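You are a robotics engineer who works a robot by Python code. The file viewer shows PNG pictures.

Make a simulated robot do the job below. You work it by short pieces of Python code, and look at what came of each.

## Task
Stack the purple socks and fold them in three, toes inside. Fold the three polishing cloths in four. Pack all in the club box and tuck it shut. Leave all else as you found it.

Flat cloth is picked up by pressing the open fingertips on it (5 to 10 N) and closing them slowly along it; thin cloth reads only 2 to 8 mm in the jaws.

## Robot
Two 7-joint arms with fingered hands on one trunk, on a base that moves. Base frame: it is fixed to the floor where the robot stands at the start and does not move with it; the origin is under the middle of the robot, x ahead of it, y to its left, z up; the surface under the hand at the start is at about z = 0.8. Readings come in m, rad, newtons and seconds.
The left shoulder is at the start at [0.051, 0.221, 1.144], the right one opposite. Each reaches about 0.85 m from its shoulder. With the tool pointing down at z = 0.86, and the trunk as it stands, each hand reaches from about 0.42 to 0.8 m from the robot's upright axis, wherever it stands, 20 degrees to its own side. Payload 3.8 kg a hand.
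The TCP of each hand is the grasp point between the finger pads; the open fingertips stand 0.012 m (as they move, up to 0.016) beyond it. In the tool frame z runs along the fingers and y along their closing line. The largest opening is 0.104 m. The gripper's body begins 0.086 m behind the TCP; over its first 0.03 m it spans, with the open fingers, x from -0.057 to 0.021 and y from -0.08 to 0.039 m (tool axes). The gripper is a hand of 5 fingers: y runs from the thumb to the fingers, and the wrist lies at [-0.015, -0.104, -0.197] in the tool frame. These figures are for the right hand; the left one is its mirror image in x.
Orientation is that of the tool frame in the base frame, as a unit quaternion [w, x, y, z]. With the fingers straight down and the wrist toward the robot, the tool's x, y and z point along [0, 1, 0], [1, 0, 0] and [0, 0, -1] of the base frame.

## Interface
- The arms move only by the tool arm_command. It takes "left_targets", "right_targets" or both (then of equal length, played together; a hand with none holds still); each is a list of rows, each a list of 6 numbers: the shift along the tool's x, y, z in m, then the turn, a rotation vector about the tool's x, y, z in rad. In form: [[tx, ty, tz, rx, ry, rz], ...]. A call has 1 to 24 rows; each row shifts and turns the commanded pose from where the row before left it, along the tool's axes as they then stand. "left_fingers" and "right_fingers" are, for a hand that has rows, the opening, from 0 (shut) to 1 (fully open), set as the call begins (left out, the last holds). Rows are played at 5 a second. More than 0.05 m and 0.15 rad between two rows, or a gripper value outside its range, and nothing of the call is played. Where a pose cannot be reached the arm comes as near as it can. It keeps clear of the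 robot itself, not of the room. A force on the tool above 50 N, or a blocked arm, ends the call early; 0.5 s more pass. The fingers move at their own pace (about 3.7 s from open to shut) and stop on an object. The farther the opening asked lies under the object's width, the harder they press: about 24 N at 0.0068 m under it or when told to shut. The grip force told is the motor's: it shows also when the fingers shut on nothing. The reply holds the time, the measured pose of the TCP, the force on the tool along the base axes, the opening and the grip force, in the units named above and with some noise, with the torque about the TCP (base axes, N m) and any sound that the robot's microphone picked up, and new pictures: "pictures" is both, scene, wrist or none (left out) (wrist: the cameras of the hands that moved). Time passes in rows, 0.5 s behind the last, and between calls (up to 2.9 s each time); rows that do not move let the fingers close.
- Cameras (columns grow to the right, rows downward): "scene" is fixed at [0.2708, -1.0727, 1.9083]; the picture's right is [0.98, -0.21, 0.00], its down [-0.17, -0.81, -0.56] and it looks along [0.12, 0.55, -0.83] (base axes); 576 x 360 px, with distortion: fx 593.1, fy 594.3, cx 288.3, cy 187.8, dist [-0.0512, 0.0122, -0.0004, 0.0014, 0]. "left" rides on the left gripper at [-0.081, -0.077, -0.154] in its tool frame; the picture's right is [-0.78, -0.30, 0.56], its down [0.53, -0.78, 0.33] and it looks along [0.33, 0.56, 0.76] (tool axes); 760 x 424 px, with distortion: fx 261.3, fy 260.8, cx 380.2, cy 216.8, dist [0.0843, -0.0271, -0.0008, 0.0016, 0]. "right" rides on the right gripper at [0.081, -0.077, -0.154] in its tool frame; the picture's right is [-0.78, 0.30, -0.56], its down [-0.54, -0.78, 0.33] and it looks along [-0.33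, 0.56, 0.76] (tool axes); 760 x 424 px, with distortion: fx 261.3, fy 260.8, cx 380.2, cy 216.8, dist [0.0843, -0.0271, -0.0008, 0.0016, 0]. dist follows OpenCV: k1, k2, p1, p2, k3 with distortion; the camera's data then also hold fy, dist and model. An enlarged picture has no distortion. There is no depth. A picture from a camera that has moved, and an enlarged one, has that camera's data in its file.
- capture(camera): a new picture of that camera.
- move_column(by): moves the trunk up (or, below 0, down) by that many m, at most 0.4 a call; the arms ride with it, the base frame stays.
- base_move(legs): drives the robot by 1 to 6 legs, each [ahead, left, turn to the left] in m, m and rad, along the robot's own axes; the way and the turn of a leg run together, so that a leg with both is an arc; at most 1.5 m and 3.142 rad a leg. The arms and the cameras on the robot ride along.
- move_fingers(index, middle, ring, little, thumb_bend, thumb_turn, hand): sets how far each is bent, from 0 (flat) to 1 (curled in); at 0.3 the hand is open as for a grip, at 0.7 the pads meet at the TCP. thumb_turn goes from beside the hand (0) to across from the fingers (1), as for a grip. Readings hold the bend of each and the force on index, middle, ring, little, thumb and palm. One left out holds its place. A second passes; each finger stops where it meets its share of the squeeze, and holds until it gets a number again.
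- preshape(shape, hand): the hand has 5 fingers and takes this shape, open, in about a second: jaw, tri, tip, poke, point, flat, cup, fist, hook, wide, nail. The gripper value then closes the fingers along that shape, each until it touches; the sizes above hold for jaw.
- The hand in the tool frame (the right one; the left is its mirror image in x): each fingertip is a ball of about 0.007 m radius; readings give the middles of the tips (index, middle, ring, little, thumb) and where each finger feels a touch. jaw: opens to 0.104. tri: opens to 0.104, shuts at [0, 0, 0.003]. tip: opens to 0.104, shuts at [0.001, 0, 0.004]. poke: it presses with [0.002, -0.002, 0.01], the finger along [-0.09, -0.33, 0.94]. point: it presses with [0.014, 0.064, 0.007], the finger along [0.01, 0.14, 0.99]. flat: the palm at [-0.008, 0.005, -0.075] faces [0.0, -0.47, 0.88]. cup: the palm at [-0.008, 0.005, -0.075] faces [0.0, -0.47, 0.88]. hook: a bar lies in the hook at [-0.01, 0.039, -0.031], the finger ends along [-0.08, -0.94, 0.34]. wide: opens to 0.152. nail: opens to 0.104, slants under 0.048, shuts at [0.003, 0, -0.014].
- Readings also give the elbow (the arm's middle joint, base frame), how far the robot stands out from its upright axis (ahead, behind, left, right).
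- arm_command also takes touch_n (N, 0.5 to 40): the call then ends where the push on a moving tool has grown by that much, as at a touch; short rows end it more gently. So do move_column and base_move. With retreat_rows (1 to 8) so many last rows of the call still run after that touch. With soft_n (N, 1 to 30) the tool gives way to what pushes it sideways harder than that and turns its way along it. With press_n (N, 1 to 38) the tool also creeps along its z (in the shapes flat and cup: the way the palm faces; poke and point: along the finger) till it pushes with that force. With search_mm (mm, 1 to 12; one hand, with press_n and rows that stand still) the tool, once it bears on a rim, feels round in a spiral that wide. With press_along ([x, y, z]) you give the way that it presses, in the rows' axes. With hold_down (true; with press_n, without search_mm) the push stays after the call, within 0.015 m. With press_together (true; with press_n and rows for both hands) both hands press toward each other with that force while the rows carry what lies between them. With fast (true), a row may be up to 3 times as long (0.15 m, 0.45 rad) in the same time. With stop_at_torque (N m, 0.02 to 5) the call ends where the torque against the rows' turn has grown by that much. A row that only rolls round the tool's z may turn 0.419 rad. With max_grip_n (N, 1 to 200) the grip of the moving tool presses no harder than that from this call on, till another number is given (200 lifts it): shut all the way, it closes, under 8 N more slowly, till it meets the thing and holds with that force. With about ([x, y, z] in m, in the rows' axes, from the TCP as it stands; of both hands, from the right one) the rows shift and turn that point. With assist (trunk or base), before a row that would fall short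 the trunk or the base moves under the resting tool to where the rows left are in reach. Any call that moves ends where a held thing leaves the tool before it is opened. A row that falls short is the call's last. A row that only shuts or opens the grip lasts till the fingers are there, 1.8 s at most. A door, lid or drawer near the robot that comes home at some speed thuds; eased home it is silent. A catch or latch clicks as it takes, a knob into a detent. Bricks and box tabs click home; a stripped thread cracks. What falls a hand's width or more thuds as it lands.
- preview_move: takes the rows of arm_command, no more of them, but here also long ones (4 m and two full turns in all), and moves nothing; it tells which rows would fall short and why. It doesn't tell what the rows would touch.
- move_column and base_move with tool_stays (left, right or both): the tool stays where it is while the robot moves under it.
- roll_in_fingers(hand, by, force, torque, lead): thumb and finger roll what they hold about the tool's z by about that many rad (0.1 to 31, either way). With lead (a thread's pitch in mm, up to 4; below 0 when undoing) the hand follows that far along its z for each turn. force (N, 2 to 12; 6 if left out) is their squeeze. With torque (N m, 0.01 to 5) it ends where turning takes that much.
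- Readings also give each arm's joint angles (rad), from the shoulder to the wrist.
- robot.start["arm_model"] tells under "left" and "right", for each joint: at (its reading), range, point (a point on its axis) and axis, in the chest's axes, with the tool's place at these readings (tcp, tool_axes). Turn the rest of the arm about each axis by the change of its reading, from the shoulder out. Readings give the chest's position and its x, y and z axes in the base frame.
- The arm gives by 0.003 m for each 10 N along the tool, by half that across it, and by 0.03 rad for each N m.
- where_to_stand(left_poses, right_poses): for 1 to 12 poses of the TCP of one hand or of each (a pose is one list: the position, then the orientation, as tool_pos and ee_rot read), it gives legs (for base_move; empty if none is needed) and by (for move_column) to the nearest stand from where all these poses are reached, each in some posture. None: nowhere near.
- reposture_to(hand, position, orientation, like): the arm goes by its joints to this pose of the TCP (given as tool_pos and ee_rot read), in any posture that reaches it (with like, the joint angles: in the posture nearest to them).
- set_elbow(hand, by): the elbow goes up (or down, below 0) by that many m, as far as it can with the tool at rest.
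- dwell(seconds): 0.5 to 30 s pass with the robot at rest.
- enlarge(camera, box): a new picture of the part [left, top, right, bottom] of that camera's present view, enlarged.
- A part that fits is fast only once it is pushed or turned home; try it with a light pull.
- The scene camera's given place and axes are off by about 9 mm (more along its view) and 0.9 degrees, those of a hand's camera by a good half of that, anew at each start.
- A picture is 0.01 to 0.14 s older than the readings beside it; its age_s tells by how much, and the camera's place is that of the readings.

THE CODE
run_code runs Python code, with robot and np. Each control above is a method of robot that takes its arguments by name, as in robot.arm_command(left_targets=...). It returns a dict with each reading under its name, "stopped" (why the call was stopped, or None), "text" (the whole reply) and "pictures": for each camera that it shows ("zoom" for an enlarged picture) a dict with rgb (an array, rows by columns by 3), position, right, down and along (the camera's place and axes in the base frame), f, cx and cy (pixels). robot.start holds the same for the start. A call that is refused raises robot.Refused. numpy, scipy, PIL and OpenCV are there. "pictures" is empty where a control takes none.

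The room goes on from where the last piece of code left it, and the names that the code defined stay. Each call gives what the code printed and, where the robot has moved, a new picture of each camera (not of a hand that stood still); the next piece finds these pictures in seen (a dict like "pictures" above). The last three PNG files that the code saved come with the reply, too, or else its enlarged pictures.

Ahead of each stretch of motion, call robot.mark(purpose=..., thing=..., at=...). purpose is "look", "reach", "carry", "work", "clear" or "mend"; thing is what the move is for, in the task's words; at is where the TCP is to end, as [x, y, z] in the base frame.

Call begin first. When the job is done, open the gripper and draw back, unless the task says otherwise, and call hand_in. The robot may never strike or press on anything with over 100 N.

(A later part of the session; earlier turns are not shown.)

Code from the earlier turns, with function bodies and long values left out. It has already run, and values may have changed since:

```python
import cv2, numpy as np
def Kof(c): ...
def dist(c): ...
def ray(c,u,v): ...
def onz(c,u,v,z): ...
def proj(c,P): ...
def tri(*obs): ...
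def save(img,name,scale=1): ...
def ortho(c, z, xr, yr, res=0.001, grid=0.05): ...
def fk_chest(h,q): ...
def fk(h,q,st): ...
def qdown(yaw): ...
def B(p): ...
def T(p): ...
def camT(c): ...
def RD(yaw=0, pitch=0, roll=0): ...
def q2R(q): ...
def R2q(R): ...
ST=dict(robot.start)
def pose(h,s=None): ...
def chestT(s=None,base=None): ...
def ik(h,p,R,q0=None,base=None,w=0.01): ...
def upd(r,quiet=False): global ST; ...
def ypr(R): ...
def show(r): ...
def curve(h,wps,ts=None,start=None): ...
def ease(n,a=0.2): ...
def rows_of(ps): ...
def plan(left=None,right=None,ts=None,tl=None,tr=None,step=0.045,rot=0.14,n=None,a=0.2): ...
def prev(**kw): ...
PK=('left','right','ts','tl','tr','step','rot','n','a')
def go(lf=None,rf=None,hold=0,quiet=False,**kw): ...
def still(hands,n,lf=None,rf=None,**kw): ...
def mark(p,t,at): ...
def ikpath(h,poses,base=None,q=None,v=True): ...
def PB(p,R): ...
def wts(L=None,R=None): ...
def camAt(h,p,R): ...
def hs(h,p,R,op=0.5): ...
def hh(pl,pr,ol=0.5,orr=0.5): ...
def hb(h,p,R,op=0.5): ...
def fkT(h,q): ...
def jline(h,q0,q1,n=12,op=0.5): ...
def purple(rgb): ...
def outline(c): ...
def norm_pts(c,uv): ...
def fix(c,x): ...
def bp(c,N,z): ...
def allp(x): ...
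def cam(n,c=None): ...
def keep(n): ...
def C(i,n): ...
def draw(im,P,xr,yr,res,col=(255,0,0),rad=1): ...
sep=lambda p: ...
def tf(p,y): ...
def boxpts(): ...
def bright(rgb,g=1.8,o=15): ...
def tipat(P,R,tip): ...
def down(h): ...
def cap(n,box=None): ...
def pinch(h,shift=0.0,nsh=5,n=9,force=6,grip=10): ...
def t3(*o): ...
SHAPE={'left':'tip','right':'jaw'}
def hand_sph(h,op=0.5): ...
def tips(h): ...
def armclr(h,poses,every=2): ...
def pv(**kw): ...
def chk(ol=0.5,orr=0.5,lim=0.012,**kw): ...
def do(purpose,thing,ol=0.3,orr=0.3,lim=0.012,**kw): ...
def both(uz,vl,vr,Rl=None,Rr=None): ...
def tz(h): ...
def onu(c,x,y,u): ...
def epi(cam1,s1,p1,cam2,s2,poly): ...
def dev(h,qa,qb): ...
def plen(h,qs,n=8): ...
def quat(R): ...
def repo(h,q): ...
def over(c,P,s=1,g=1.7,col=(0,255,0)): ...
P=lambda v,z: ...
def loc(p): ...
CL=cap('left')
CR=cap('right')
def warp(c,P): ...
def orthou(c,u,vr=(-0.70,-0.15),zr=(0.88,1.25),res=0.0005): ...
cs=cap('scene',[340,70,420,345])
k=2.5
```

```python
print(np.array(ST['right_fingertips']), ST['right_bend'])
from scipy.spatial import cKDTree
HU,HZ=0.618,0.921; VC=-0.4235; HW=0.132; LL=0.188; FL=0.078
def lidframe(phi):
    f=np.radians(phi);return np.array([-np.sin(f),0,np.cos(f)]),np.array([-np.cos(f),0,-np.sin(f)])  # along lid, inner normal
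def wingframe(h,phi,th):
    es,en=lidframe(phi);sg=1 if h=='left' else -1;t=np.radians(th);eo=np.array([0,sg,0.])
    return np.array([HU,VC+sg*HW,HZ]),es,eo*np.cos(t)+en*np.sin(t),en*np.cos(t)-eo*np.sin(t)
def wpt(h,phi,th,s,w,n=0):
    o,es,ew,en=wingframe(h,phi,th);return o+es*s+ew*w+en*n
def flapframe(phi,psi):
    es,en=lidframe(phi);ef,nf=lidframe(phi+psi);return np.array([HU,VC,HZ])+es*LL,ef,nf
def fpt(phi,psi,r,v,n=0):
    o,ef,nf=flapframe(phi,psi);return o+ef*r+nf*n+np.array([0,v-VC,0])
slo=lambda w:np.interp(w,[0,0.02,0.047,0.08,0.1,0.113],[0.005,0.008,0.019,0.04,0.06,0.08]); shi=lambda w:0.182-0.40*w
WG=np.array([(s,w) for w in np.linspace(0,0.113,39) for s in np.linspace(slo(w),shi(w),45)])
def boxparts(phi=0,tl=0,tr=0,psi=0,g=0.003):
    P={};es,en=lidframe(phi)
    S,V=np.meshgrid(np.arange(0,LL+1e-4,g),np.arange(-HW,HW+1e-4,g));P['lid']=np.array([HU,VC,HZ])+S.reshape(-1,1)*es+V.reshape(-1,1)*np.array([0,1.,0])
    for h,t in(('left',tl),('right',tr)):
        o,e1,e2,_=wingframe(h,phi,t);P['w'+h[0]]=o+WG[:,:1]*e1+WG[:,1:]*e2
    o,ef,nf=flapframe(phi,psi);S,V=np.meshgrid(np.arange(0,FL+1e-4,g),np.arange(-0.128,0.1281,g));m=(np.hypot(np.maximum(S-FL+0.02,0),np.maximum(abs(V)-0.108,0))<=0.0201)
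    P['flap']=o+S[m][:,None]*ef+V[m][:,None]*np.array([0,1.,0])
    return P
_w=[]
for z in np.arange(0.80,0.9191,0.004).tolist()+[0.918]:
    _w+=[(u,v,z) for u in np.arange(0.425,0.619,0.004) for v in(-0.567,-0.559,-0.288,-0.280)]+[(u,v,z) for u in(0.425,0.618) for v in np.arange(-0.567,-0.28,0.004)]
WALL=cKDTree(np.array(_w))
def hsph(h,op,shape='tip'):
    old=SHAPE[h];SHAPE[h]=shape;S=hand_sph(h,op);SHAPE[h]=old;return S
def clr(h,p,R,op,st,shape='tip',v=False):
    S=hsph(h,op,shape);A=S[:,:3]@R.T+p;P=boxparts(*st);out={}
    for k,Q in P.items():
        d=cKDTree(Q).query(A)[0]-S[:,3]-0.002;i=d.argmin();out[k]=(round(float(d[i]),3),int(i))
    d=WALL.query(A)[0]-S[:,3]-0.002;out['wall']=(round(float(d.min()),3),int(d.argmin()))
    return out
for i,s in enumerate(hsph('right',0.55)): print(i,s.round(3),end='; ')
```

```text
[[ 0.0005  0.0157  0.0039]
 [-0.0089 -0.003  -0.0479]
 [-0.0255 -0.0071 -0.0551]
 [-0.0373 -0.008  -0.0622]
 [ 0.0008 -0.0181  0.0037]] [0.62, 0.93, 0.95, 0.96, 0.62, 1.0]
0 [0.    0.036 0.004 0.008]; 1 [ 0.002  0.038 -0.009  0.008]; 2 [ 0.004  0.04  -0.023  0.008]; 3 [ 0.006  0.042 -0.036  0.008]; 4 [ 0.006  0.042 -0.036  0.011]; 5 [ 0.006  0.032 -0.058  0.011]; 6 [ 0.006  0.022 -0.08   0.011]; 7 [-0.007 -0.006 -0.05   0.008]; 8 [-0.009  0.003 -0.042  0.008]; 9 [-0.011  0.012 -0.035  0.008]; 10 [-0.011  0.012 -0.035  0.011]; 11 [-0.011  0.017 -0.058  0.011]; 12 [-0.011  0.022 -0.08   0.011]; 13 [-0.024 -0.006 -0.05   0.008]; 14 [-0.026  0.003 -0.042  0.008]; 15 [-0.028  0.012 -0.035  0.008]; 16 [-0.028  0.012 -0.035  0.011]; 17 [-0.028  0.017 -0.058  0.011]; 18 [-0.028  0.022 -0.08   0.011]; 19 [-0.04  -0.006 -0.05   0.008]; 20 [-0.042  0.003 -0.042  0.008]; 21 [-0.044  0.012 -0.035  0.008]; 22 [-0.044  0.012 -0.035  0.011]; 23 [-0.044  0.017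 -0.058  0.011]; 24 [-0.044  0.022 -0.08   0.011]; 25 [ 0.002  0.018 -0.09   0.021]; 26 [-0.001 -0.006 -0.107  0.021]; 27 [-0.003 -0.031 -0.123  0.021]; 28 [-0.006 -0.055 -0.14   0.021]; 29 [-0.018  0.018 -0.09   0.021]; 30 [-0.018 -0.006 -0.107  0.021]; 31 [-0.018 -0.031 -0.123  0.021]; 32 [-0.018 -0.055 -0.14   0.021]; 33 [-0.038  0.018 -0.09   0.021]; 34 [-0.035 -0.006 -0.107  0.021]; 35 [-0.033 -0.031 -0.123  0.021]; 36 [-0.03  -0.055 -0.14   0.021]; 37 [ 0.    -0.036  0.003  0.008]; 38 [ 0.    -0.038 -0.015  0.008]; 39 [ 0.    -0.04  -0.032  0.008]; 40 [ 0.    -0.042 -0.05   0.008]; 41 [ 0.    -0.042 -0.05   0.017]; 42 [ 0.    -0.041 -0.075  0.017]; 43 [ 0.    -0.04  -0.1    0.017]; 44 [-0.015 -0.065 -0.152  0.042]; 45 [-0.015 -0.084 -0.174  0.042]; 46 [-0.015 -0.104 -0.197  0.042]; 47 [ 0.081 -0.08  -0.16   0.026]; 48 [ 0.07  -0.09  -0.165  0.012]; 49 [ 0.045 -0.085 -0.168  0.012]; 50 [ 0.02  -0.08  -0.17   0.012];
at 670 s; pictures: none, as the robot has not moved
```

```python
def hsph(h,op,shape='tip'):
    old=SHAPE[h];SHAPE[h]=shape;S=hand_sph(h,op);SHAPE[h]=old
    if shape=='tip':
        S[13:17,2]-=0.006;S[19:23,2]-=0.013;S[19:23,0]*=0.92
    return S
MIR=np.diag([1,-1,1.]);MX=np.diag([-1,1,1.])
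def mir(p,R): return np.array([p[0],2*VC-p[1],p[2]]),MIR@R@MX
def tipy(op): return 0.007+0.052*op
def wpose(th,gam,lam,op,beta=22,wt=0.086,dep=0.022,nt=-0.009,phi=0,back=0):
    o,es,ew,en=wingframe('right',phi,th);b,g,l=np.radians([beta,gam,lam])
    t=-ew*np.cos(b)+es*np.sin(b);z=-es*np.cos(b)-ew*np.sin(b)
    z,n=z*np.cos(l)+en*np.sin(l),en*np.cos(l)-z*np.sin(l)   # lam>0: body leans behind/outside the wing
    y=t*np.cos(g)+n*np.sin(g);R=np.stack([np.cross(y,z),y,z],1)
    tp=wpt('right',phi,th,shi(wt)-dep,wt,nt)
    return tp-R@np.array([0,-tipy(op),0.003])-back*z,R
def wloc(h,phi,th,p):
    o,es,ew,en=wingframe(h,phi,th);d=p-o;return np.round([d@es,d@ew,d@en],3)
op=0.55;q={'left':None,'right':None}
KF=[(0,27,0,-0.0163,0.045),(0,27,0,-0.0163,0),(0,14.5,0,-0.009,0),(25,14.5,0,-0.009,0),(45,16,3,-0.009,0),(70,25,8,-0.009,0),(95,38,14,-0.009,0),(120,55,18,-0.009,0)]
for th,g,l,nt,bk in KF:
    p,R=wpose(th,g,l,op,nt=nt,back=bk);pl,Rl=mir(p,R)
    print(th,'TCP',p.round(3),ypr(R),'idx',wloc('right',0,th,p+R@[0,tipy(op),0.004]),'hh %.3f'%hh((pl,Rl),(p,R),op,op),clr('right',p,R,op,(0,th,th,0)))
    for h,(a,b) in(('right',(p,R)),('left',(pl,Rl))):
        q[h],e1,e2,pts=ik(h,a,b,q[h]);print('    ',h,'%.3f %.3f'%(e1,e2),q[h].round(2),'elb',pts[3].round(2),'wr',pts[5].round(2))
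```

```text
0 TCP [ 0.618 -0.63   1.103] [118.8  19.5 -10.4] idx [0.19  0.044 0.016] hh 0.326 {'lid': (0.037, 0), 'wl': (0.298, 0), 'wr': (0.019, 0), 'flap': (0.04, 0), 'wall': (0.184, 37)}
     right 0.000 0.000 [ 1.44  0.7  -0.8   1.06  2.15 -1.91 -1.48] elb [ 0.37 -0.81  1.13] wr [ 0.68 -0.78  1.25]
     left 0.000 0.000 [ 1.41  0.64 -0.7   1.05  2.08 -1.94 -1.46] elb [ 0.38 -0.04  1.13] wr [ 0.68 -0.06  1.25]
0 TCP [ 0.618 -0.613  1.061] [118.8  19.5 -10.4] idx [0.148 0.027 0.016] hh 0.292 {'lid': (0.021, 0), 'wl': (0.281, 0), 'wr': (0.005, 10), 'flap': (0.037, 4), 'wall': (0.14, 37)}
     right 0.000 0.000 [ 1.35  0.71 -0.81  1.13  2.14 -1.83 -1.52] elb [ 0.37 -0.82  1.11] wr [ 0.68 -0.77  1.21]
     left 0.000 0.000 [ 1.32  0.65 -0.72  1.11  2.06 -1.87 -1.5 ] elb [ 0.37 -0.04  1.1 ] wr [ 0.68 -0.08  1.21]
0 TCP [ 0.618 -0.611  1.062] [105.6  21.3  -5.8] idx [0.15  0.022 0.009] hh 0.288 {'lid': (0.013, 0), 'wl': (0.276, 0), 'wr': (-0.001, 0), 'flap': (0.027, 4), 'wall': (0.139, 37)}
     right 0.000 0.000 [ 1.3   0.79 -0.79  1.25  2.15 -1.68 -1.32] elb [ 0.35 -0.83  1.11] wr [ 0.66 -0.77  1.21]
     left 0.000 0.000 [ 1.26  0.72 -0.69  1.23  2.07 -1.72 -1.3 ] elb [ 0.35 -0.02  1.09] wr [ 0.66 -0.07  1.21]
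25 TCP [ 0.595 -0.606  1.062] [80.6 21.3 -5.8] idx [0.15  0.022 0.009] hh 0.279 {'lid': (0.013, 0), 'wl': (0.27, 0), 'wr': (-0.001, 0), 'flap': (0.026, 4), 'wall': (0.137, 37)}
     right 0.000 0.000 [ 1.11  1.11 -0.74  1.75  2.11 -1.17 -0.95] elb [ 0.27 -0.9   1.11] wr [ 0.56 -0.77  1.21]
     left 0.000 0.000 [ 1.02  1.02 -0.6   1.74  2.01 -1.25 -0.91] elb [0.28 0.04 1.09] wr [ 0.56 -0.08  1.21]
45 TCP [ 0.578 -0.594  1.063] [62.3 21.9 -3.5] idx [0.151 0.023 0.011] hh 0.262 {'lid': (0.015, 0), 'wl': (0.263, 0), 'wr': (-0.001, 37), 'flap': (0.026, 4), 'wall': (0.13, 37)}
     right 0.000 0.000 [ 1.06  1.3  -0.76  2.03  1.93 -0.86 -0.55] elb [ 0.23 -0.92  1.13] wr [ 0.5  -0.75  1.21]
     left 0.000 0.000 [ 0.92  1.21 -0.59  2.02  1.84 -0.94 -0.51] elb [0.24 0.07 1.11] wr [ 0.5  -0.1   1.21]
70 TCP [ 0.562 -0.57   1.063] [47.1 23.2 -2.6] idx [0.153 0.027 0.021] hh 0.223 {'lid': (0.023, 0), 'wl': (0.246, 0), 'wr': (-0.001, 37), 'flap': (0.032, 2), 'wall': (0.121, 37)}
     right 0.000 0.000 [ 1.03  1.37 -0.77  2.27  1.48 -0.72  0.06] elb [ 0.21 -0.93  1.14] wr [ 0.45 -0.7   1.2 ]
     left 0.000 0.000 [ 0.87  1.28 -0.58  2.26  1.43 -0.8   0.06] elb [0.22 0.07 1.12] wr [ 0.45 -0.15  1.2 ]
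95 TCP [ 0.556 -0.539  1.065] [36.5 25.7 -3.4] idx [0.156 0.038 0.034] hh 0.169 {'lid': (0.025, 0), 'wl': (0.212, 4), 'wr': (-0.001, 37), 'flap': (0.034, 1), 'wall': (0.119, 37)}
     right 0.000 0.000 [ 0.99  1.26 -0.75  2.42  0.97 -0.87  0.59] elb [ 0.24 -0.91  1.12] wr [ 0.41 -0.65  1.2 ]
     left 0.000 0.000 [ 0.85  1.15 -0.59  2.41  0.95 -0.96  0.52] elb [0.24 0.06 1.09] wr [ 0.41 -0.2   1.2 ]
120 TCP [ 0.565 -0.504  1.065] [30.7 26.7 -9.2] idx [0.157 0.055 0.047] hh 0.068 {'lid': (0.014, 0), 'wl': (0.145, 4), 'wr': (-0.001, 37), 'flap': (0.025, 1), 'wall': (0.124, 37)}
     right 0.000 0.000 [ 1.07  0.99 -0.86  2.44  0.61 -1.21  0.78] elb [ 0.3  -0.87  1.08] wr [ 0.4  -0.58  1.19]
     left 0.000 0.000 [ 0.96  0.9  -0.75  2.43  0.58 -1.27  0.69] elb [0.3  0.02 1.05] wr [ 0.4  -0.26  1.19]
at 670 s; pictures: none, as the robot has not moved
```

```python
from scipy.optimize import brentq
def signed(h,p,R,op,phi,th,idx,sgn):
    # signed clearance of finger spheres to wing (sgn=+1 front/inner, -1 behind)
    S=hsph(h,op)[idx];A=S[:,:3]@R.T+p
    A=np.vstack([np.linspace(A[i],A[i+1],6) for i in range(len(A)-1)]);m=9
    for a in A:
        s,w,n=[(a-wingframe(h,phi,th)[0])@e for e in wingframe(h,phi,th)[1:]]
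        ex=max((s-shi(w))*0.93,0)
        if ex<0.009: m=min(m,sgn*n-np.sqrt(0.009**2-ex**2))
    return m
def wsolve(th,lam,op,ct=0,ci=None,gam=None,**k):
    g=gam or 18;k.setdefault('dep',0.019);phi=k.get('phi',0)
    for _ in range(4):
        nt=brentq(lambda n:signed('right',*wpose(th,g,lam,op,nt=n,**k),op,phi,th,[37,38,39,40],-1)-ct,-0.05,0.02)
        if ci is not None: g=brentq(lambda g_:signed('right',*wpose(th,g_,lam,op,nt=nt,**k),op,phi,th,[0,1,2,3],1)-ci,0,60)
    return g,nt
def both(p,R): return dict(left=mir(p,R),right=(p,R))
OFF={'left':np.array([0,0.002,0]),'right':np.array([-0.002,-0.002,0])}
def two(L): return dict(left=[(mir(p,R)[0]+OFF['left'],mir(p,R)[1]) for p,R in L],right=[(p+OFF['right'],R) for p,R in L])
def chk2(st,ol,orr,shape='tip',**kw):
    RW,PS=plan(**{k:kw[k] for k in PK if k in kw});n=len(next(iter(PS.values())))
    L=PS.get('left',[pose('left')]*n);Rr=PS.get('right',[pose('right')]*n)
    print('rows',n-1,'hh %.3f'%min(hh(a,b,ol,orr) for a,b in zip(L,Rr)))
    for h,Q,o in(('left',L,ol),('right',Rr,orr)):
        if h not in PS: continue
        C=[clr(h,p,R,o,st,shape) for p,R in Q];print(h,{k:min((c[k]+(i,) for i,c in enumerate(C))) for k in C[0]})
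g0,n0=wsolve(0,-12,op,ct=0.007,ci=0.007);print(g0,n0)
PRE=wpose(0,g0,-12,op,nt=n0,dep=0.019,back=0.042);ENT=wpose(0,g0,-12,op,nt=n0,dep=0.019)
print(PRE[0],ypr(PRE[1]),clr('right',*ENT,op,(0,0,0,0)))
SHAPE['left']='tip'
A=two([PRE])
A['left']=[(np.array([0.53,-0.265,1.085]),RD(-103,11,14))]+A['left']
A['right']=[(np.array([0.56,-0.68,1.115]),RD(106,12,-20))]+A['right']
print(A['left'][-1][0],ypr(A['left'][-1][1]))
chk2((0,0,0,0),0.8,0.55,**A);pv(**A)
RW,PS=plan(**A)
for h in PS: ikpath(h,PS[h][::3]+PS[h][-1:])
```

```text
30.08981237983983 -0.018708642904063676
[ 0.6099 -0.628   1.0985] [120.2  13.1 -21.4] {'lid': (0.02, 0), 'wl': (0.28, 0), 'wr': (0.004, 10), 'flap': (0.04, 23), 'wall': (0.138, 0)}
[ 0.6099 -0.217   1.0985] [-120.2   13.1   21.4]
rows 7 hh 0.278
left {'lid': (0.035, 0, 7), 'wl': (0.014, 37, 6), 'wr': (0.189, 33, 0), 'flap': (0.039, 0, 7), 'wall': (0.079, 37, 0)}
right {'lid': (0.041, 0, 7), 'wl': (0.298, 0, 7), 'wr': (0.015, 37, 7), 'flap': (0.045, 0, 7), 'wall': (0.178, 0, 7)}
7 rows: every row is in reach
left [ 0.4997 -0.3445  1.0101] [-90.3   0.3   4.6] err 0.0000 0.000 [ 1.22  0.9  -0.93  2.07  1.7  -1.33 -0.54] elb [0.32 0.01 1.1 ] wr [ 0.5  -0.24  1.21]
left [ 0.52   -0.2801  1.0763] [-99.7   9.7  12. ] err 0.0000 0.000 [ 1.16  1.05 -0.7   1.96  2.01 -1.38 -0.94] elb [0.29 0.04 1.11] wr [ 0.52 -0.14  1.25]
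left [ 0.596  -0.2222  1.0982] [-117.6   13.1   20.4] err 0.0000 0.000 [ 1.28  0.86 -0.67  1.44  2.1  -1.7  -1.46] elb [0.33 0.01 1.11] wr [ 0.61 -0.07  1.26]
left [ 0.6099 -0.217   1.0985] [-120.2   13.1   21.4] err 0.0000 0.000 [ 1.32  0.8  -0.69  1.34  2.09 -1.76 -1.54] elb [ 0.34 -0.    1.11] wr [ 0.63 -0.06  1.26]
right [ 0.5008 -0.7202  1.1045] [ 95.    5.  -18.1] err 0.0000 0.000 [ 0.93  1.58 -0.48  1.94  2.31 -1.37 -1.32] elb [ 0.17 -0.94  1.18] wr [ 0.46 -0.84  1.29]
right [ 0.5525 -0.6861  1.1148] [104.3  11.6 -19.8] err 0.0000 0.000 [ 1.14  1.21 -0.57  1.7   2.21 -1.55 -1.34] elb [ 0.25 -0.91  1.13] wr [ 0.54 -0.84  1.28]
right [ 0.6029 -0.6365  1.1021] [118.4  13.1 -21.2] err 0.0000 0.000 [ 1.3   0.88 -0.69  1.4   2.12 -1.72 -1.51] elb [ 0.33 -0.86  1.12] wr [ 0.62 -0.79  1.26]
right [ 0.6079 -0.63    1.0985] [120.2  13.1 -21.4] err 0.0000 0.000 [ 1.32  0.85 -0.71  1.36  2.11 -1.74 -1.54] elb [ 0.34 -0.85  1.12] wr [ 0.63 -0.78  1.26]
at 670 s; pictures: scene
```

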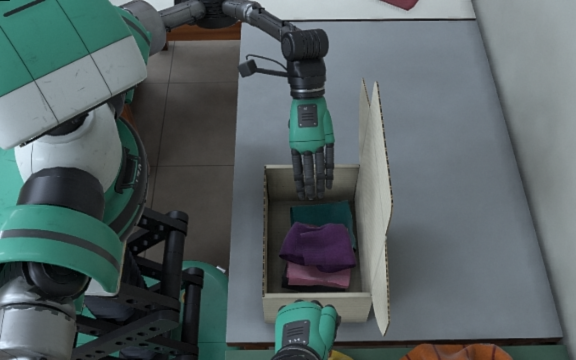

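```python
mark('reach','club box',A['left'][-1][0])
upd(robot.preshape(shape='tip',hand='left'),quiet=True)
r=go(**A,n=10,lf=0.55,rf=0.55)
print(ST['left_joint angles'],ST['right_joint angles'])
print(tips('left'),tips('right'))
cl=cap('left',[280,170,520,400]); cr=cap('right',[240,170,480,400]); cs=cap('scene',[300,50,440,350])
```

```text
t 672.9 stopped: None
  left [ 0.6089 -0.2166  1.0988] [-120.1   13.1   21.3] F [-0.  -0.9  0.2] w 0.0578 g 0.0 ff [0.1, 0.1, 0.0, 0.0, 0.0, 0.0]
  right [ 0.608  -0.6297  1.0982] [120.4  13.1 -21.4] F [-0.5  0.8 -0.5] w 0.0552 g 0.1 ff [0.1, 0.0, 0.0, 0.0, 0.1, 0.0]
  > left joints allow a turn about the tool's z of: [1.571, -4.363]
  > right joints allow a turn about the tool's z of: [4.363, -1.571]
[1.319, 0.813, -0.7, 1.342, 2.093, -1.751, -1.539] [1.274, 0.81, -0.628, 1.36, 2.063, -1.777, -1.524]
[[ 0.5921 -0.2485  1.1042]
 [ 0.6276 -0.1871  1.0876]] [[ 0.5923 -0.5989  1.1025]
 [ 0.6258 -0.6585  1.0871]]
at 673 s; pictures: scene, right, left, 1119_zoom.png, 1120_zoom.png, 1121_zoom.png
```

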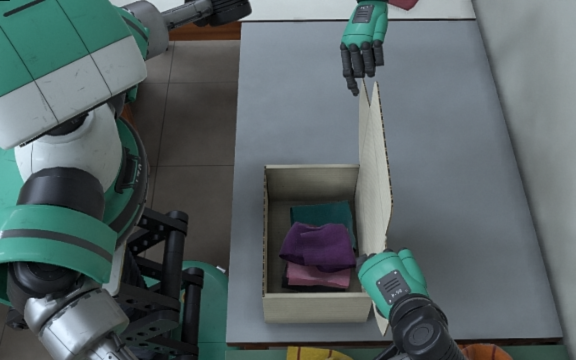

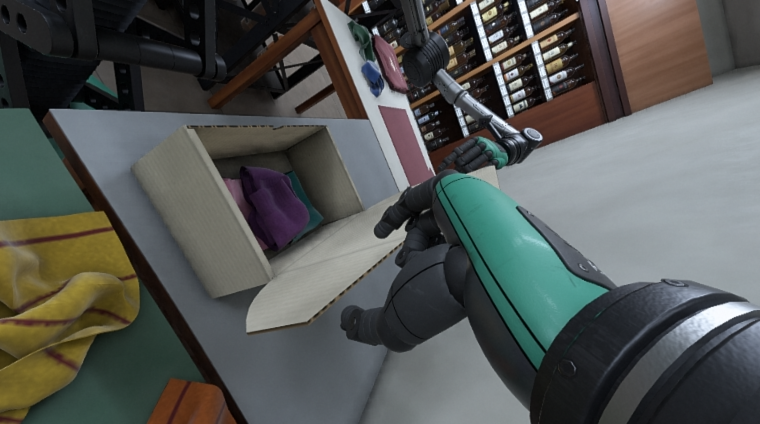

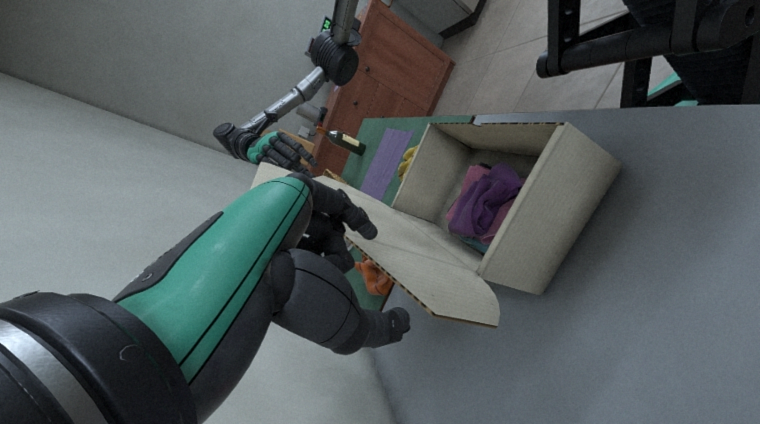

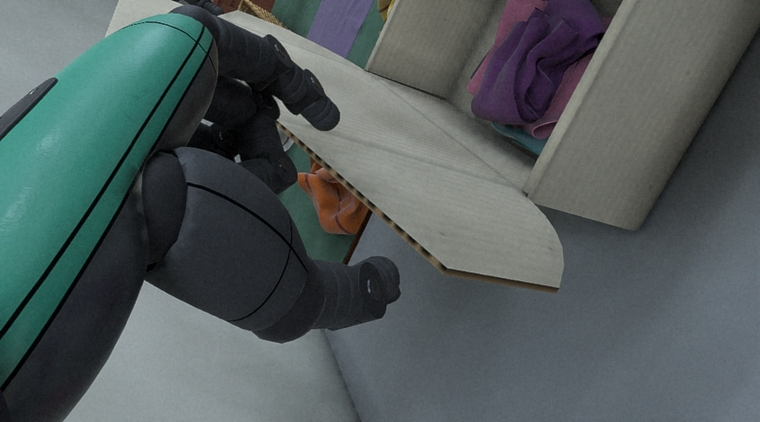

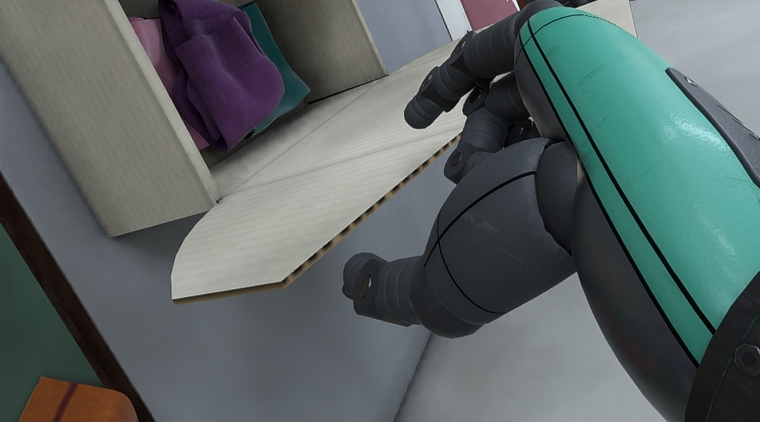

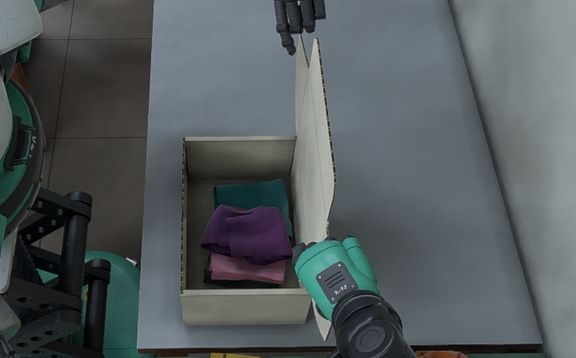

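```python
def outl(phi=0,tl=0,tr=0,psi=0):
    L=[]
    for h,t in(('left',tl),('right',tr)):
        ws=np.linspace(0,0.113,12)
        L.append([wpt(h,phi,t,slo(w),w) for w in ws]+[wpt(h,phi,t,shi(w),w) for w in ws[::-1]]+[wpt(h,phi,t,s,0) for s in np.linspace(0.182,0.005,8)])
    vs=np.linspace(VC-0.128,VC+0.128,12)
    L.append([fpt(phi,psi,0,v) for v in vs]+[fpt(phi,psi,FL,v) for v in vs[::-1]]+[fpt(phi,psi,0,vs[0])])
    c=[(0.423,-0.569),(0.423,-0.280),(0.619,-0.280),(0.619,-0.569),(0.423,-0.569)]
    L.append([np.array([*p,0.918]) for a,b in zip(c,c[1:]) for p in np.linspace(a,b,10)])
    return L
def ovl(c,st,name,s=1.5,hands=('left','right'),g=1.2):
    im=np.ascontiguousarray(cv2.resize(bright(c['rgb'],g,3),None,fx=s,fy=s,interpolation=cv2.INTER_CUBIC))
    for l in outl(*st):
        l=np.array(l);d=l-c['position'];w=d@c['along'];ok=(w>0.02)&(np.hypot(d@c['right'],d@c['down'])/np.maximum(w,1e-6)<1.7)
        uv=proj(c,l)*s
        for i in range(len(l)-1):
            if ok[i] and ok[i+1]: cv2.line(im,tuple(uv[i].round().astype(int)),tuple(uv[i+1].round().astype(int)),(255,0,0),1,cv2.LINE_AA)
    for h in hands:
        for q_ in proj(c,tips(h))*s:
            if abs(q_).max()<1e4: cv2.circle(im,tuple(q_.round().astype(int)),4,(0,255,255),1)
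    save(im,name)
ovl(cl,(0,0,0,0),'a.png');ovl(cr,(0,0,0,0),'b.png');ovl(cs,(0,0,0,0),'c.png',2)
```

```text
at 673 s; pictures: a.png, b.png, c.png
```

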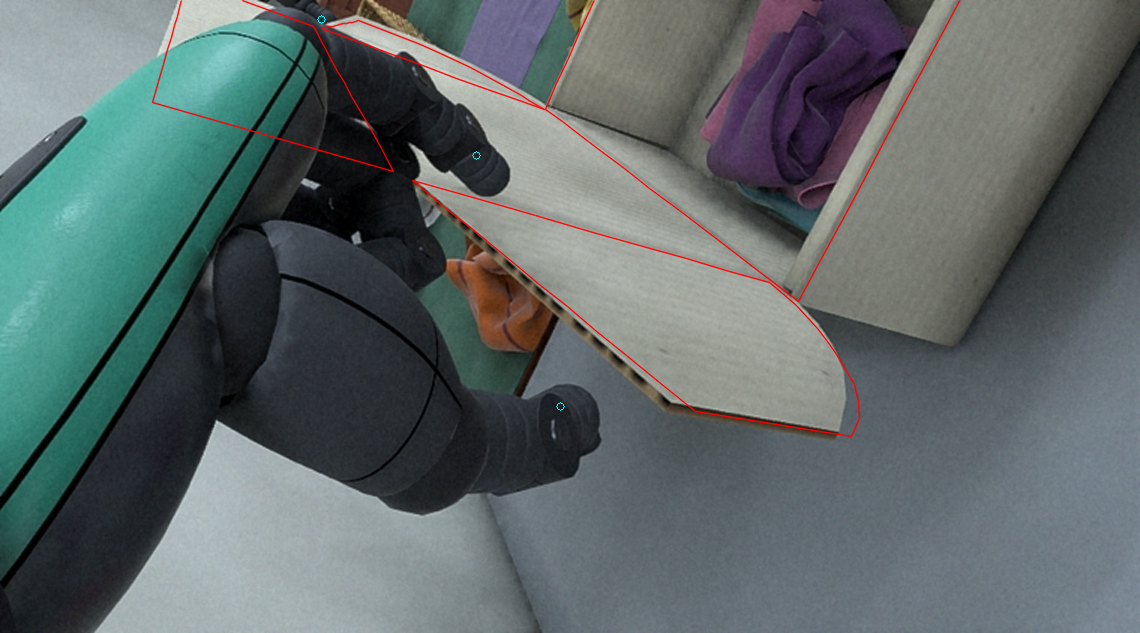

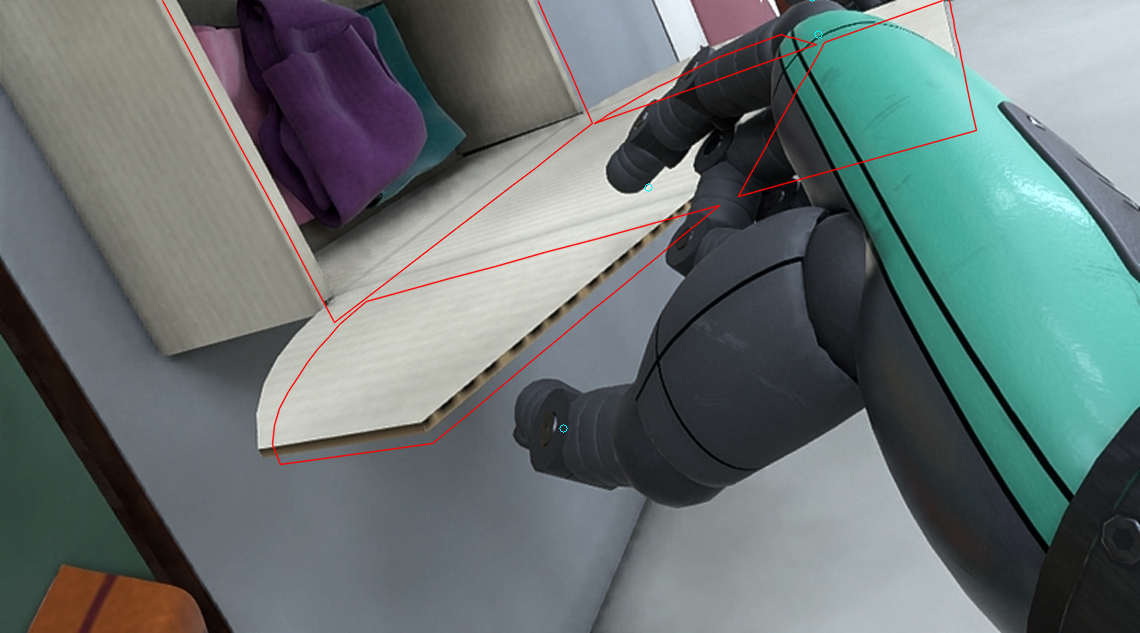

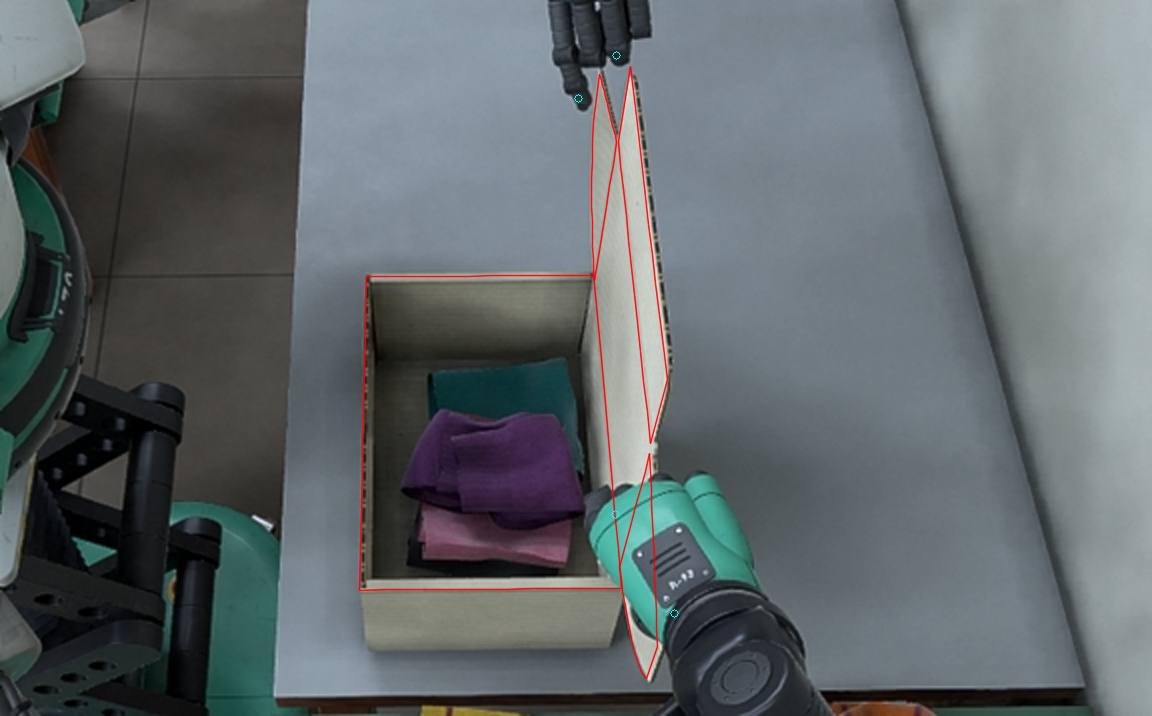

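```python
HU=0.619
ENT=wpose(0,g0,-12,op,nt=n0,dep=0.018)
A=two([ENT]);mark('reach','club box',A['right'][-1][0])
r=go(**A,step=0.012,touch_n=4)
cl=cap('left',[280,170,520,400]); cr=cap('right',[240,170,480,400]); cs=cap('scene',[320,50,420,150])
```

```text
t 675.1 stopped: None
  left [ 0.6201 -0.2316  1.0629] [-120.2   13.3   21.4] F [0.9 0.3 2.3] w 0.0578 g 0.2 ff [0.0, 2.7, 0.0, 0.1, 0.1, 0.0]
  right [ 0.6177 -0.6144  1.0617] [120.4  13.  -21.4] F [-0.3  1.  -0.5] w 0.0552 g 0.0 ff [0.1, 0.1, 0.0, 0.0, 0.1, 0.1]
  > left joints allow a turn about the tool's z of: [1.571, -4.189]
  > right joints allow a turn about the tool's z of: [4.189, -1.571]
at 675 s; pictures: scene, right, left, 1124_zoom.png, 1125_zoom.png, 1126_zoom.png
```

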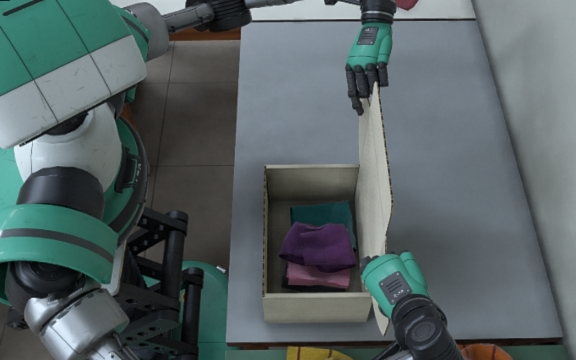

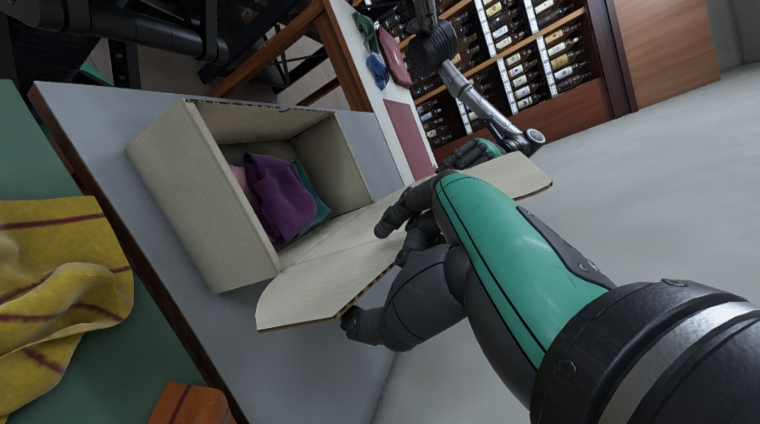

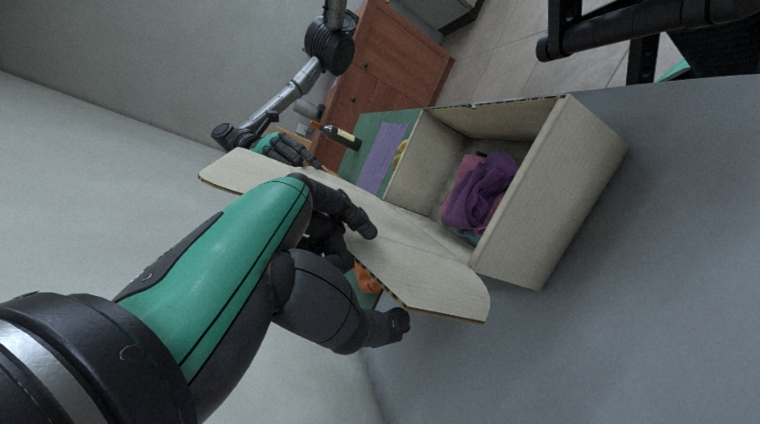

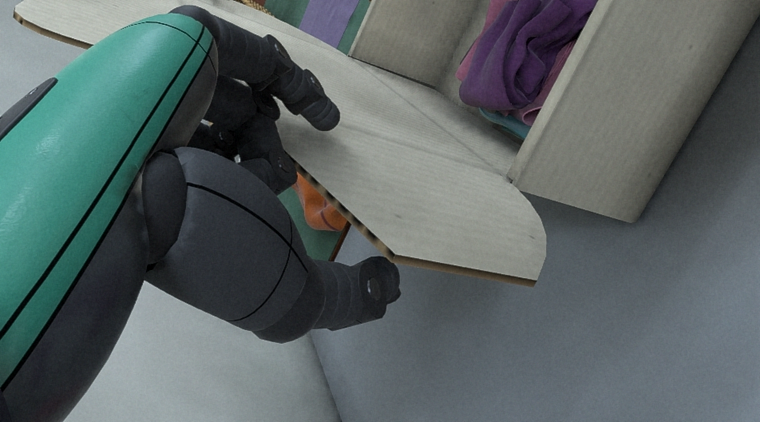

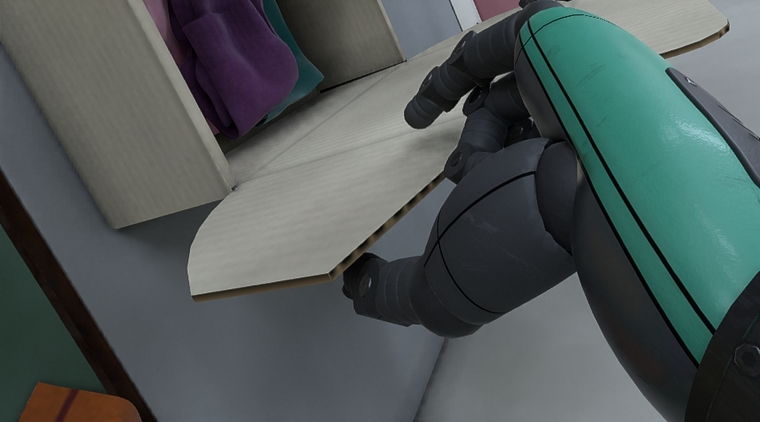

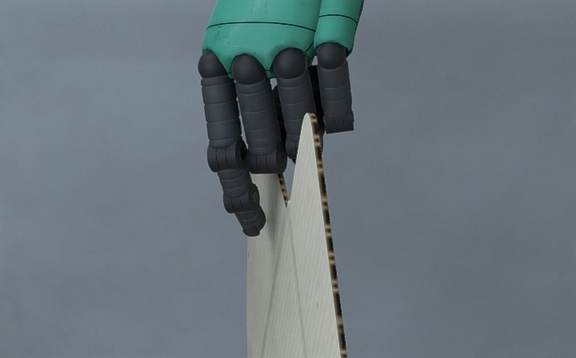

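```python
OFF['left']=np.array([-0.001,0.001,0.004]);OFF['right']=np.array([-0.002,-0.002,0.001])
KF=[(2,-11,0.002,None,22,0.018),(15,-7,0.002,None,22,0.018),(30,-3,0.002,None,22,0.018),(45,1,0.002,None,23,0.019),(60,5,None,21,25,0.020),(75,8,None,27,27,0.021),(90,11,None,35,29,0.022),(105,14,None,44,30,0.022),(120,17,None,54,30,0.022)]
SW={};q={'left':None,'right':None}
for th,l,ci,g,be,dp in KF:
    g,nt=wsolve(th,l,op,ct=0,ci=ci,gam=g,beta=be,dep=dp)
    p,R=wpose(th,g,l,op,nt=nt,beta=be,dep=dp);SW[th]=(p,R);pl,Rl=mir(p,R)
    S=hsph('right',op);Aa=S[:,:3]@R.T+p;d=cKDTree(boxparts(0,th,th,0)['wr']).query(Aa)[0]-S[:,3]-0.002
    print(th,'g %.1f nt %.4f'%(g,nt),p.round(3),ypr(R),'curl %.3f'%d[7:25].min(),'idx',wloc('right',0,th,p+R@[0,tipy(op),0.004]),'hh %.3f'%hh((pl,Rl),(p,R),op,op),{k:v for k,v in clr('right',p,R,op,(0,th,th,0)).items() if k in('lid','flap')})
    for h,(a,b) in(('right',(p,R)),('left',(pl,Rl))):
        q[h],e1,e2,pts=ik(h,a,b,q[h]);print('    ',h,'%.3f %.3f'%(e1,e2),q[h].round(2),end='')
    print()
pv(**two([SW[k] for k in SW]))
```

```text
2 g 19.1 nt -0.0117 [ 0.617 -0.611  1.064] [107.7  17.2 -17.7] curl 0.007 idx [0.15  0.022 0.011] hh 0.290 {'lid': (0.014, 0), 'flap': (0.031, 2)}
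     right 0.000 0.000 [ 1.16  0.86 -0.64  1.46  2.05 -1.56 -1.38]     left 0.000 0.000 [ 1.21  0.86 -0.72  1.45  2.08 -1.53 -1.4 ]
15 g 17.8 nt -0.0105 [ 0.604 -0.609  1.065] [ 93.7  18.8 -13.6] curl 0.008 idx [0.152 0.022 0.011] hh 0.284 {'lid': (0.014, 0), 'flap': (0.029, 2)}
     right 0.000 0.000 [ 1.07  0.98 -0.61  1.65  2.03 -1.36 -1.14]     left 0.000 0.000 [ 1.13  0.99 -0.7   1.64  2.06 -1.33 -1.16]
30 g 16.6 nt -0.0093 [ 0.59  -0.603  1.066] [77.7 20.2 -9.4] curl 0.009 idx [0.153 0.022 0.011] hh 0.275 {'lid': (0.015, 0), 'flap': (0.027, 2)}
     right 0.000 0.000 [ 0.98  1.12 -0.59  1.86  1.97 -1.13 -0.85]     left 0.000 0.000 [ 1.06  1.13 -0.69  1.85  2.   -1.1  -0.86]
45 g 16.3 nt -0.0090 [ 0.579 -0.594  1.066] [62.7 22.3 -5.8] curl 0.009 idx [0.155 0.023 0.011] hh 0.265 {'lid': (0.015, 0), 'flap': (0.027, 2)}
     right 0.000 0.000 [ 0.91  1.27 -0.59  2.05  1.85 -0.88 -0.52]     left 0.000 0.000 [ 1.01  1.26 -0.7   2.04  1.86 -0.87 -0.52]
60 g 21.0 nt -0.0090 [ 0.567 -0.581  1.066] [53.2 25.  -4.9] curl 0.010 idx [0.157 0.026 0.017] hh 0.246 {'lid': (0.021, 0), 'flap': (0.03, 1)}
     right 0.000 0.000 [ 0.87  1.37 -0.61  2.21  1.65 -0.7  -0.21]     left 0.000 0.000 [ 0.98  1.35 -0.72  2.2   1.65 -0.7  -0.2 ]
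75 g 27.0 nt -0.0090 [ 0.559 -0.565  1.067] [45.4 27.4 -6.2] curl 0.011 idx [0.159 0.031 0.023] hh 0.217 {'lid': (0.026, 0), 'flap': (0.035, 1)}
     right 0.000 0.000 [ 0.82  1.38 -0.59  2.36  1.25 -0.66  0.23]     left 0.000 0.000 [ 0.93  1.37 -0.7   2.35  1.23 -0.66  0.24]
90 g 35.0 nt -0.0090 [ 0.555 -0.545  1.067] [40.3 29.5 -9.4] curl 0.013 idx [0.16  0.038 0.031] hh 0.178 {'lid': (0.028, 0), 'flap': (0.037, 1)}
     right 0.000 0.000 [ 0.78  1.28 -0.57  2.46  0.86 -0.81  0.54]     left 0.000 0.000 [ 0.89  1.27 -0.68  2.46  0.84 -0.81  0.56]
105 g 44.0 nt -0.0090 [ 0.557 -0.524  1.067] [ 36.4  30.3 -13.2] curl 0.016 idx [0.161 0.047 0.039] hh 0.127 {'lid': (0.025, 0), 'flap': (0.035, 0)}
     right 0.003 0.011 [ 0.86  1.09 -0.67  2.49  0.61 -1.06  0.65]     left 0.001 0.003 [ 0.92  1.09 -0.75  2.49  0.59 -1.05  0.68]
120 g 54.0 nt -0.0090 [ 0.564 -0.503  1.067] [ 33.2  29.9 -17.2] curl 0.019 idx [0.16  0.058 0.046] hh 0.046 {'lid': (0.017, 0), 'flap': (0.027, 1)}
     right 0.000 0.000 [ 0.93  0.9  -0.8   2.49  0.4  -1.29  0.69]     left 0.000 0.000 [ 0.99  0.9  -0.86  2.47  0.4  -1.29  0.72]
15 rows: every row is in reach
at 675 s; pictures: scene
```

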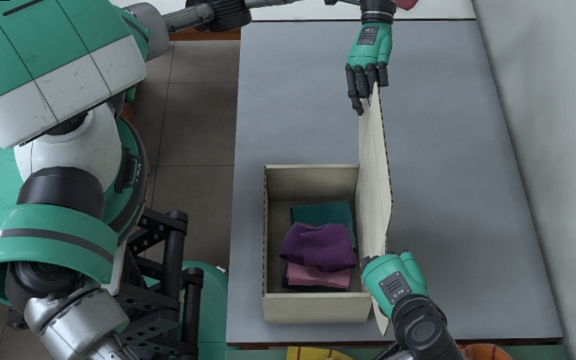

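```python
A=two([SW[k] for k in (2,15,30,45)]);mark('work','club box',A['right'][-1][0])
r=go(**A,rot=0.11)
CL=cap('left');CR=cap('right');cs=cap('scene',[240,40,440,350])
ovl(CL,(0,45,45,0),'a.png');ovl(CR,(0,45,45,0),'b.png');ovl(cs,(0,45,45,0),'c.png',2)
```

```text
t 677.9 stopped: None
  left [ 0.5781 -0.2516  1.068 ] [-63.   22.1   5.8] F [ 0.7  0.4 -0.3] w 0.0594 g 0.0 ff [1.1, 0.0, 0.0, 0.0, 1.8, 0.0]
  right [ 0.5769 -0.5969  1.067 ] [62.5 22.  -5.6] F [ 0.1  0.4 -0.5] w 0.0404 g 2.6 ff [1.5, 0.0, 0.1, 0.0, 2.0, 0.1]
  > left joints allow a turn about the tool's z of: [2.793, -2.967]
  > right joints allow a turn about the tool's z of: [2.967, -2.793]
at 678 s; pictures: scene, right, left, a.png, b.png, c.png
```

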